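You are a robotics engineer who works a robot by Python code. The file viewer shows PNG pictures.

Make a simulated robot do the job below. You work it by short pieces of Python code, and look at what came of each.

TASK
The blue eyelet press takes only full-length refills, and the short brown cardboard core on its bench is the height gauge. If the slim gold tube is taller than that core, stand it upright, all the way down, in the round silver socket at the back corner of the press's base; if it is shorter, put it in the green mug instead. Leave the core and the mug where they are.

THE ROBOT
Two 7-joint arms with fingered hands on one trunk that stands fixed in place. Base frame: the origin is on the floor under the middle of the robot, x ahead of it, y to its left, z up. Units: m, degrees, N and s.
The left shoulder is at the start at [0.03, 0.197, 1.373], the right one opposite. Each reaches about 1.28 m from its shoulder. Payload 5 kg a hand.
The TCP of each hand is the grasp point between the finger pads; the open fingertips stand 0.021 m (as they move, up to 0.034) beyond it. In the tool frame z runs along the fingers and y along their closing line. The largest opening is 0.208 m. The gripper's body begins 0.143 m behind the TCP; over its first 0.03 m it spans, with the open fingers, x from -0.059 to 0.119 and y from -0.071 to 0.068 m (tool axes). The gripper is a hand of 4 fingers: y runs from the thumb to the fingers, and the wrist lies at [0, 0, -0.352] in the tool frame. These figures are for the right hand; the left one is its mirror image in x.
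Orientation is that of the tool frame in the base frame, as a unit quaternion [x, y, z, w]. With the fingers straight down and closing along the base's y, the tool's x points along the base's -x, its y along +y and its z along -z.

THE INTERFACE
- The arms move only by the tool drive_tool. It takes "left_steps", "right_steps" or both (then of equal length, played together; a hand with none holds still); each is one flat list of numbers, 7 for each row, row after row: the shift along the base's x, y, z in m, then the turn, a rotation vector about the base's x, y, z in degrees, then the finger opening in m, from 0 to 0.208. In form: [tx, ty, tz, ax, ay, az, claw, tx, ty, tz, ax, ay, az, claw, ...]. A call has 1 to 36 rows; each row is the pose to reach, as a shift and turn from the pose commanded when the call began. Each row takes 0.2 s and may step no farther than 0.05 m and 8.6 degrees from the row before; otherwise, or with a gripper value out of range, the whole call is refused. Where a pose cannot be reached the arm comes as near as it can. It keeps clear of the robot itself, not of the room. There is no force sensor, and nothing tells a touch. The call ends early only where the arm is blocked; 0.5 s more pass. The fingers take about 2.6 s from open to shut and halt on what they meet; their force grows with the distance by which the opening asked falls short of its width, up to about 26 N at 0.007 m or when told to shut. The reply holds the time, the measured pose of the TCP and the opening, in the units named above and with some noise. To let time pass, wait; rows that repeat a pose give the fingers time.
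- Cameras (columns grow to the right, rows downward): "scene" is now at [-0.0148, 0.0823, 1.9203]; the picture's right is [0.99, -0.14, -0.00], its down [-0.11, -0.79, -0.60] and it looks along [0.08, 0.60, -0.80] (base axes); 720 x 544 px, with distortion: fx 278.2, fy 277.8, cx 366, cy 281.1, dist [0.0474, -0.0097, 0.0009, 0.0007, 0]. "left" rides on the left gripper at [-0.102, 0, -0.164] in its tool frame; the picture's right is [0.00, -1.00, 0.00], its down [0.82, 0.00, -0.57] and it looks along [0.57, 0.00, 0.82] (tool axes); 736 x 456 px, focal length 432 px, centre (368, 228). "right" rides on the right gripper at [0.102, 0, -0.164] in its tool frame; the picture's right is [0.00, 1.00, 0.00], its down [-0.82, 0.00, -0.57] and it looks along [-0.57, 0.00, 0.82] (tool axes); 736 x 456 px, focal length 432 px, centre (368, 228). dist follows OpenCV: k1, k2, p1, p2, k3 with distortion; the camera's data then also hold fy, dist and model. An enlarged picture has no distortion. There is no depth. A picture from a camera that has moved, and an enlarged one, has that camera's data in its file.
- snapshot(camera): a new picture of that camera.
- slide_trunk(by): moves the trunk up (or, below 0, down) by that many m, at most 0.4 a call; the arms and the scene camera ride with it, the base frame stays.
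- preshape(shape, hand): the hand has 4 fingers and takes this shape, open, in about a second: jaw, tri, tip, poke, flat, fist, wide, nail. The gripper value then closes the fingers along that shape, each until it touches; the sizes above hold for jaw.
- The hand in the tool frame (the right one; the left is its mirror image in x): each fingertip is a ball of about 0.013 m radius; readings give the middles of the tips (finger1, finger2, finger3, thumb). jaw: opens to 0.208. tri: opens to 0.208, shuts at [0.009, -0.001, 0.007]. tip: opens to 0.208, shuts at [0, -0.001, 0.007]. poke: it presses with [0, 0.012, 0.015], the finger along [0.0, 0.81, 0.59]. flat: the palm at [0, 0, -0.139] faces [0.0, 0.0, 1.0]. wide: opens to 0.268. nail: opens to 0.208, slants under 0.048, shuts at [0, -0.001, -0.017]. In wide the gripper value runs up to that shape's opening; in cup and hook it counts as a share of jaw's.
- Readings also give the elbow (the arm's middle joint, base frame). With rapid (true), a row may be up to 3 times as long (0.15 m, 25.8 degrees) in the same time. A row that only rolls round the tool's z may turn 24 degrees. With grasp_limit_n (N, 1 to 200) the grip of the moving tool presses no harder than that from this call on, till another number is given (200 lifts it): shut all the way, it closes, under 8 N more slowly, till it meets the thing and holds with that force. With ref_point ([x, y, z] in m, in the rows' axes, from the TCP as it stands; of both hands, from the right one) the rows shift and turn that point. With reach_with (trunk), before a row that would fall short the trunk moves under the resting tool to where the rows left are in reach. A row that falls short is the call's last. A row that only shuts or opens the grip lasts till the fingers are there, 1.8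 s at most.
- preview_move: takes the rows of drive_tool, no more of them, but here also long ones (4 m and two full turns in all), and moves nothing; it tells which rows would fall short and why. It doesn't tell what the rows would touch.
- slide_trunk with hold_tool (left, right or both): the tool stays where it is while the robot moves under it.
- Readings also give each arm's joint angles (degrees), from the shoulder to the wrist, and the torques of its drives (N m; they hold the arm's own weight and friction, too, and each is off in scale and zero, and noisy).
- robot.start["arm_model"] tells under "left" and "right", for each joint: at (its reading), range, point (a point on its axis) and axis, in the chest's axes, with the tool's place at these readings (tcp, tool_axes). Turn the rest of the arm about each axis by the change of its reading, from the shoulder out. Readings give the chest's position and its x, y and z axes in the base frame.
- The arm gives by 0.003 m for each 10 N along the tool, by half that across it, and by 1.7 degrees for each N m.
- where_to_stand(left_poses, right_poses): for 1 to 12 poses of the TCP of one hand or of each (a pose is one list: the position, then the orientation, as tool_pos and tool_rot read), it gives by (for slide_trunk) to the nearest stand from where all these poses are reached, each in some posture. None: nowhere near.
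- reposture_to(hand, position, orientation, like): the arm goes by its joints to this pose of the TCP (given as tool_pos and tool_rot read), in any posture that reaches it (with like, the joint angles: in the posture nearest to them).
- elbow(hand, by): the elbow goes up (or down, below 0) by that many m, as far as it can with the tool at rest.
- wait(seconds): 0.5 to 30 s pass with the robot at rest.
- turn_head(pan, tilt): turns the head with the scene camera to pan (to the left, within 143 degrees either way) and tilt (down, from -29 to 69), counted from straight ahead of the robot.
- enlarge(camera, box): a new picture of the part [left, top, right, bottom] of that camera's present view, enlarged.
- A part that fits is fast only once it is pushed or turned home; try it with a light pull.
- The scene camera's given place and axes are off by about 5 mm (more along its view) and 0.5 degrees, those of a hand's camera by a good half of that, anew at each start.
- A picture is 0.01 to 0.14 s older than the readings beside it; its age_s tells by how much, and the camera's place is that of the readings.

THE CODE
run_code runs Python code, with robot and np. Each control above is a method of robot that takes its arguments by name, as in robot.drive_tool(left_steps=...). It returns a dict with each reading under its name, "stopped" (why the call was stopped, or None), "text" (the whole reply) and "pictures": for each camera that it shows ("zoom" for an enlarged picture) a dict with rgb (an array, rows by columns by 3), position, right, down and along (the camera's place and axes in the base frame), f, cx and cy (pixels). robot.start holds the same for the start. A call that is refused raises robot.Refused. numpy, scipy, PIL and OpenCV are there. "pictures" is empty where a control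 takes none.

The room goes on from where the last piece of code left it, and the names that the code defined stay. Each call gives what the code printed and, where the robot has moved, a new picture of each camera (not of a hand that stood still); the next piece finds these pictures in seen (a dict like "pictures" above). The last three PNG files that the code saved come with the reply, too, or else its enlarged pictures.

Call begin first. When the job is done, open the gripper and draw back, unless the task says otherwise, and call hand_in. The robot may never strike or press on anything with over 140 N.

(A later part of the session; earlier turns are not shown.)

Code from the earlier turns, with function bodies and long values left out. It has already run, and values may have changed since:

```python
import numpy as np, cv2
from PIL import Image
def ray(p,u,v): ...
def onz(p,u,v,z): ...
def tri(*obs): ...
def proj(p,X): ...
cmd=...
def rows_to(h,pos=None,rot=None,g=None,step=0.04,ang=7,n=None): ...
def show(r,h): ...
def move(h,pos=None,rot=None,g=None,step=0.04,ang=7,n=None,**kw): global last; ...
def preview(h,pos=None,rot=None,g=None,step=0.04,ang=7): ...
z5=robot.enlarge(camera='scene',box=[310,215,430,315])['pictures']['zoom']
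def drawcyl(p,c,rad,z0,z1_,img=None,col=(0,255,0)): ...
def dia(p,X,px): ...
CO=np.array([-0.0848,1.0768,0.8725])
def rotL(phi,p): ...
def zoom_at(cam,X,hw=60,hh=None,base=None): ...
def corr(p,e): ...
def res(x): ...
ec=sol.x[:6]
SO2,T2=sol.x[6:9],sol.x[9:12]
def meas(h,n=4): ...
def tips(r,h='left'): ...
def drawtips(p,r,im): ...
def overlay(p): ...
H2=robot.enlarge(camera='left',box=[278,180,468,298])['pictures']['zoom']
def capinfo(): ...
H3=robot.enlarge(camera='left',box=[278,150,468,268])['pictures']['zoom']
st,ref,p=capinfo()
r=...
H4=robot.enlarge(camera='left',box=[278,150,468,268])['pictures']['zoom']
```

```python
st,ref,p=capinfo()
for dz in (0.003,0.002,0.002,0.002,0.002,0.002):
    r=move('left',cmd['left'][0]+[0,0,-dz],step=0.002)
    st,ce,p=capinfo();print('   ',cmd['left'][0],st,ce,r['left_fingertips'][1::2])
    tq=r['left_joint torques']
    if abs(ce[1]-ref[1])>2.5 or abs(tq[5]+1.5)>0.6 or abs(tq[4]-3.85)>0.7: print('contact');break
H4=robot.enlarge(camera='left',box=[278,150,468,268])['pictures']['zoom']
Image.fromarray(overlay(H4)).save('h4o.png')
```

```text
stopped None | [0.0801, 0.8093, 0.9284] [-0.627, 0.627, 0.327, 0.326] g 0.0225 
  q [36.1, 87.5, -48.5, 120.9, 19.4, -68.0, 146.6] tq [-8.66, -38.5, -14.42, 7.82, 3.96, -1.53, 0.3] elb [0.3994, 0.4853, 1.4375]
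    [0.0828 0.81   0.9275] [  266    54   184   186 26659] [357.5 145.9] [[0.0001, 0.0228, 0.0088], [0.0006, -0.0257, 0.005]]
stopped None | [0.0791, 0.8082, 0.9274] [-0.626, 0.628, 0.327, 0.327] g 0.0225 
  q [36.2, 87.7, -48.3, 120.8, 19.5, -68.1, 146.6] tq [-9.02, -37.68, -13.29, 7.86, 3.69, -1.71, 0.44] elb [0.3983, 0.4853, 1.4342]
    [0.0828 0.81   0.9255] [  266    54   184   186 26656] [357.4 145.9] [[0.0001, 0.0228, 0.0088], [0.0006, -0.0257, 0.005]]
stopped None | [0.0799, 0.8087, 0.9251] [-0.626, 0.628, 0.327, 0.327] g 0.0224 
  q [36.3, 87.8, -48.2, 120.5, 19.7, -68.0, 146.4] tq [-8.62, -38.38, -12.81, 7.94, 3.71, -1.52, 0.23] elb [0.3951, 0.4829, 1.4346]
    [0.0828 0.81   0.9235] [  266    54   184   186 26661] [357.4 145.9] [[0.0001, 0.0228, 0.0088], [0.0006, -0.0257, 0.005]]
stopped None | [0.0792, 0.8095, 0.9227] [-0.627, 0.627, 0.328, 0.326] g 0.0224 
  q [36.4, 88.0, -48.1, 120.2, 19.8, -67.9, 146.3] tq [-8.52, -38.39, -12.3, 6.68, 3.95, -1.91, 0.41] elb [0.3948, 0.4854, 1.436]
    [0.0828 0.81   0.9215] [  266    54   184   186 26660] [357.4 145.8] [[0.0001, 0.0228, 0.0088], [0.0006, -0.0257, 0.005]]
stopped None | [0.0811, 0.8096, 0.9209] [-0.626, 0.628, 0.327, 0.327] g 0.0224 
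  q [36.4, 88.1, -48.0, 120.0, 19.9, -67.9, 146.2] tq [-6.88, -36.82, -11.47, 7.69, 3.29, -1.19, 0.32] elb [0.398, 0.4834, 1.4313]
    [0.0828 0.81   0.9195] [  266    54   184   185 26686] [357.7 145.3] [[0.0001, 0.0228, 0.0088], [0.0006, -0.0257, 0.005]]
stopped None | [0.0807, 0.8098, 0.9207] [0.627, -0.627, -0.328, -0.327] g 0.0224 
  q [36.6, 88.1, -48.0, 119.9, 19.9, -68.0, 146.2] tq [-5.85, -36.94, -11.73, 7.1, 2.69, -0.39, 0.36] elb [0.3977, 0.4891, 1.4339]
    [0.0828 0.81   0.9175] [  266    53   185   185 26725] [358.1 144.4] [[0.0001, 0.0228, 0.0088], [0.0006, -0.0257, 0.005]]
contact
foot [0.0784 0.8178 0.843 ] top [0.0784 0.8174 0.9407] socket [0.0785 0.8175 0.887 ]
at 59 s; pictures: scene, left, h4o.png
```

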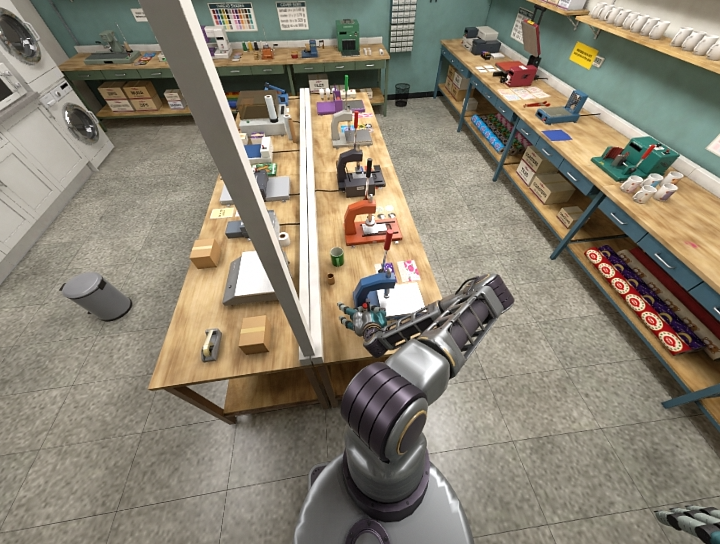

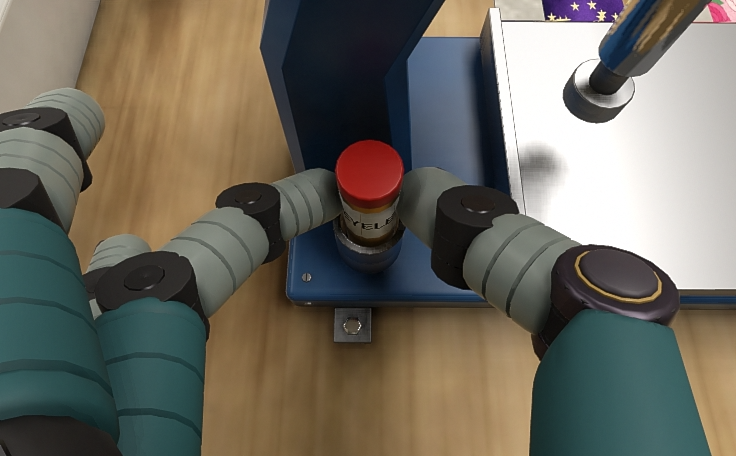

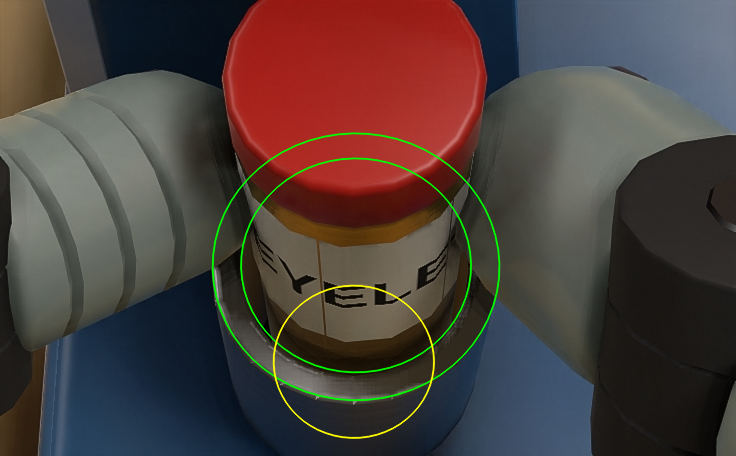

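```python
r=move('left',cmd['left'][0]+[0,0,0.002],n=1)
r=move('left',g=0.032,n=3)
r=move('left',g=0.06,n=3)
print(tips(r))
r=move('left',cmd['left'][0]+[0,-0.05,0.015],step=0.01)
r=move('left',cmd['left'][0]+[0,-0.04,0.04],step=0.02)
J1=zoom_at('left',[0.0785,0.8175,0.90],100)
```

```text
stopped None | [0.0806, 0.8096, 0.9209] [0.627, -0.627, -0.327, -0.326] g 0.0224 
  q [36.5, 88.0, -48.0, 120.1, 19.8, -67.9, 146.2] tq [-8.07, -38.56, -13.0, 9.02, 3.36, -1.18, 0.37] elb [0.3952, 0.4857, 1.4326]
stopped None | [0.0799, 0.8098, 0.9207] [-0.627, 0.627, 0.328, 0.326] g 0.0308 
  q [36.5, 88.0, -48.0, 120.1, 19.8, -67.9, 146.2] tq [-8.02, -37.41, -12.74, 7.9, 3.35, -1.49, 0.53] elb [0.396, 0.486, 1.4374]
stopped None | [0.0799, 0.8098, 0.9206] [-0.627, 0.627, 0.327, 0.327] g 0.0604 
  q [36.6, 88.0, -48.0, 120.0, 19.8, -67.9, 146.2] tq [-6.88, -37.99, -12.07, 9.05, 3.56, -1.39, 0.2] elb [0.396, 0.486, 1.4374]
[[-0.0843  0.8143  0.9623]
 [ 0.038   0.8162  0.9161]
 [-0.0833  0.7733  0.901 ]
 [ 0.1257  0.8147  0.9171]]
stopped None | [0.0801, 0.7598, 0.9353] [-0.627, 0.627, 0.328, 0.326] g 0.0604 
  q [33.7, 88.8, -45.5, 125.9, 23.1, -72.3, 147.1] tq [-6.53, -37.17, -11.35, 10.21, 3.69, -1.47, 0.49] elb [0.4098, 0.4657, 1.4343]
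stopped None | [0.0798, 0.7187, 0.9764] [0.628, -0.627, -0.327, -0.325] g 0.0607 
  q [30.7, 86.7, -44.2, 134.2, 24.0, -76.6, 148.4] tq [-10.02, -33.53, -10.0, 11.42, 3.93, -1.35, 0.44] elb [0.426, 0.4485, 1.4569]
at 65 s; pictures: scene, left, 115_zoom.png
```

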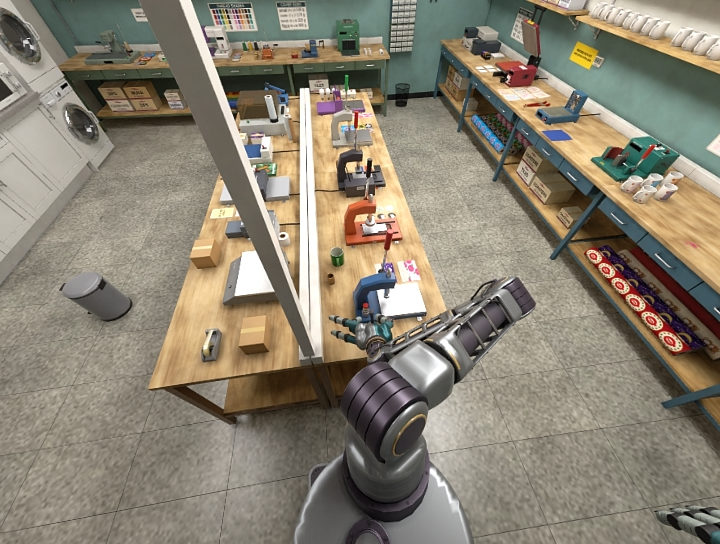

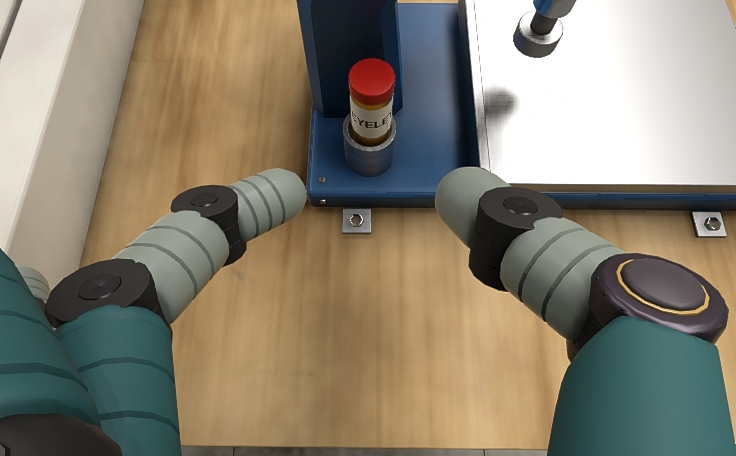

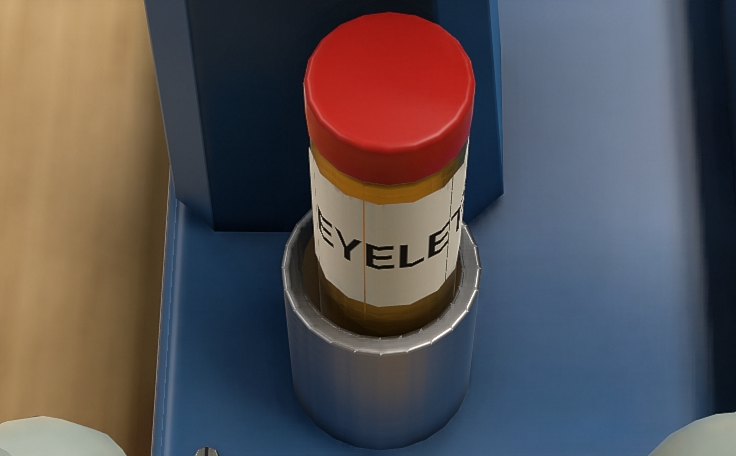

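```python
r=move('left',[0.2,0.70,1.0],rotL(0,45),step=0.03,ang=5)
J2=zoom_at('left',[0.0785,0.8175,0.91],100)
def ov(p):
    q=corr(p,ec);im=drawcyl(q,SO2,0.014,0.9425,0.9425);return drawcyl(q,SO2,0.0197,0.845,SO2[2],im,(255,255,0))
Image.fromarray(np.hstack([ov(J1),ov(J2)])).save('j.png')
preview('left',[0.33,0.66,1.1],rotL(0,60),g=0.12)
r=move('left',[0.33,0.66,1.1],rotL(0,60),g=0.12,step=0.03,ang=5)
K=zoom_at('scene',[0.05,0.98,0.87],62)
im=drawcyl(K,CO,0.0195,0.812,CO[2])
Image.fromarray(im).save('k.png')
print('mug rim before',onz(z5,161,72,0.91))
```

```text
stopped None | [0.1981, 0.6978, 1.0002] [0.655, -0.652, -0.273, -0.269] g 0.0607 
  q [18.6, 72.2, -44.8, 135.9, 18.8, -55.9, 143.0] tq [-12.63, -37.34, -8.41, 6.52, 2.63, -1.04, 0.46] elb [0.4597, 0.4035, 1.6065]
every row is in reach
left fingertips at the last pose, as now bent (base frame): [[0.163, 0.681, 1.138], [0.285, 0.663, 1.095], [0.163, 0.617, 1.101], [0.373, 0.662, 1.097]]
stopped None | [0.3263, 0.6604, 1.1037] [0.683, -0.683, -0.185, -0.181] g 0.1189 
  q [1.9, 46.5, -52.6, 135.0, 13.7, -20.3, 132.6] tq [-13.93, -34.31, -6.57, -0.84, 0.74, -0.81, 0.69] elb [0.3946, 0.3477, 1.8301]
mug rim before [-0.0349  1.2162  0.91  ]
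at 68 s; pictures: scene, left, j.png, k.png
```

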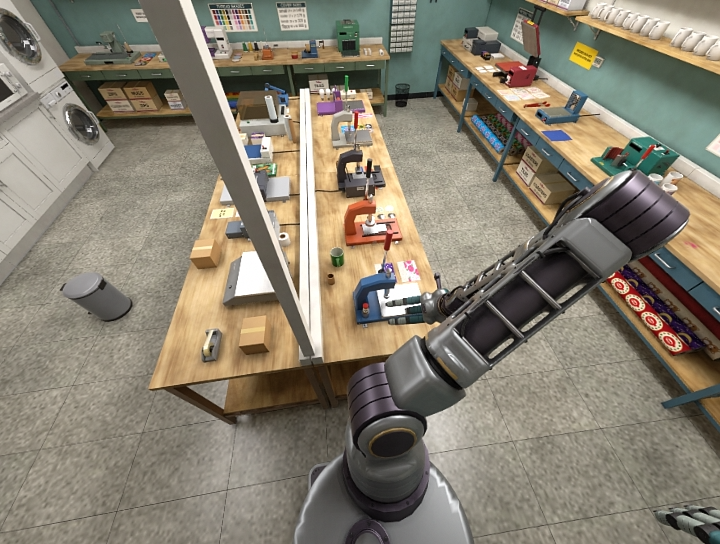

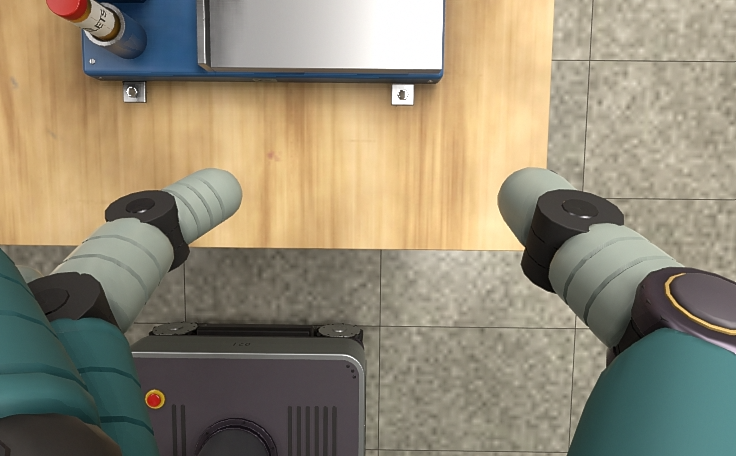

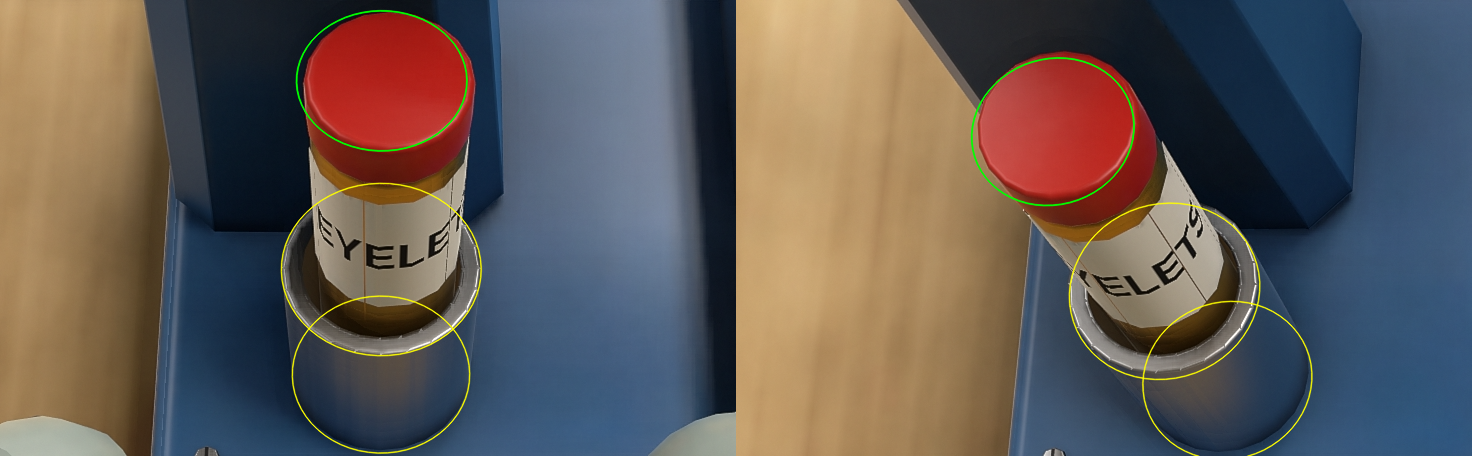

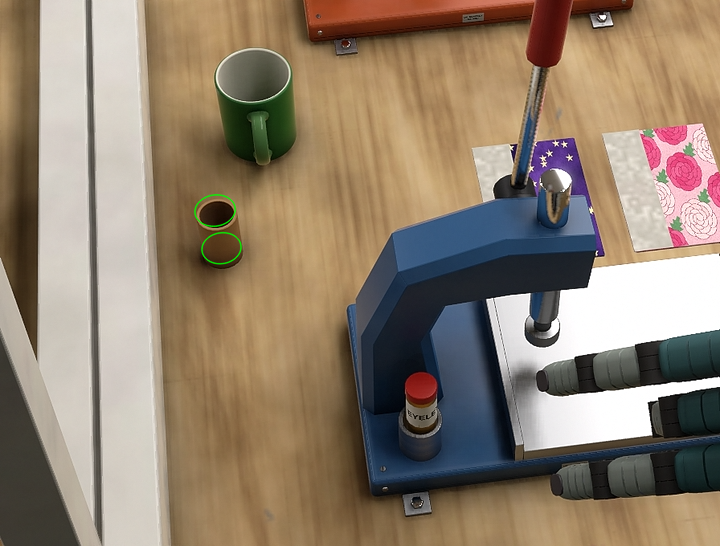

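Request:
hand_in()

```text
Handed in.
```

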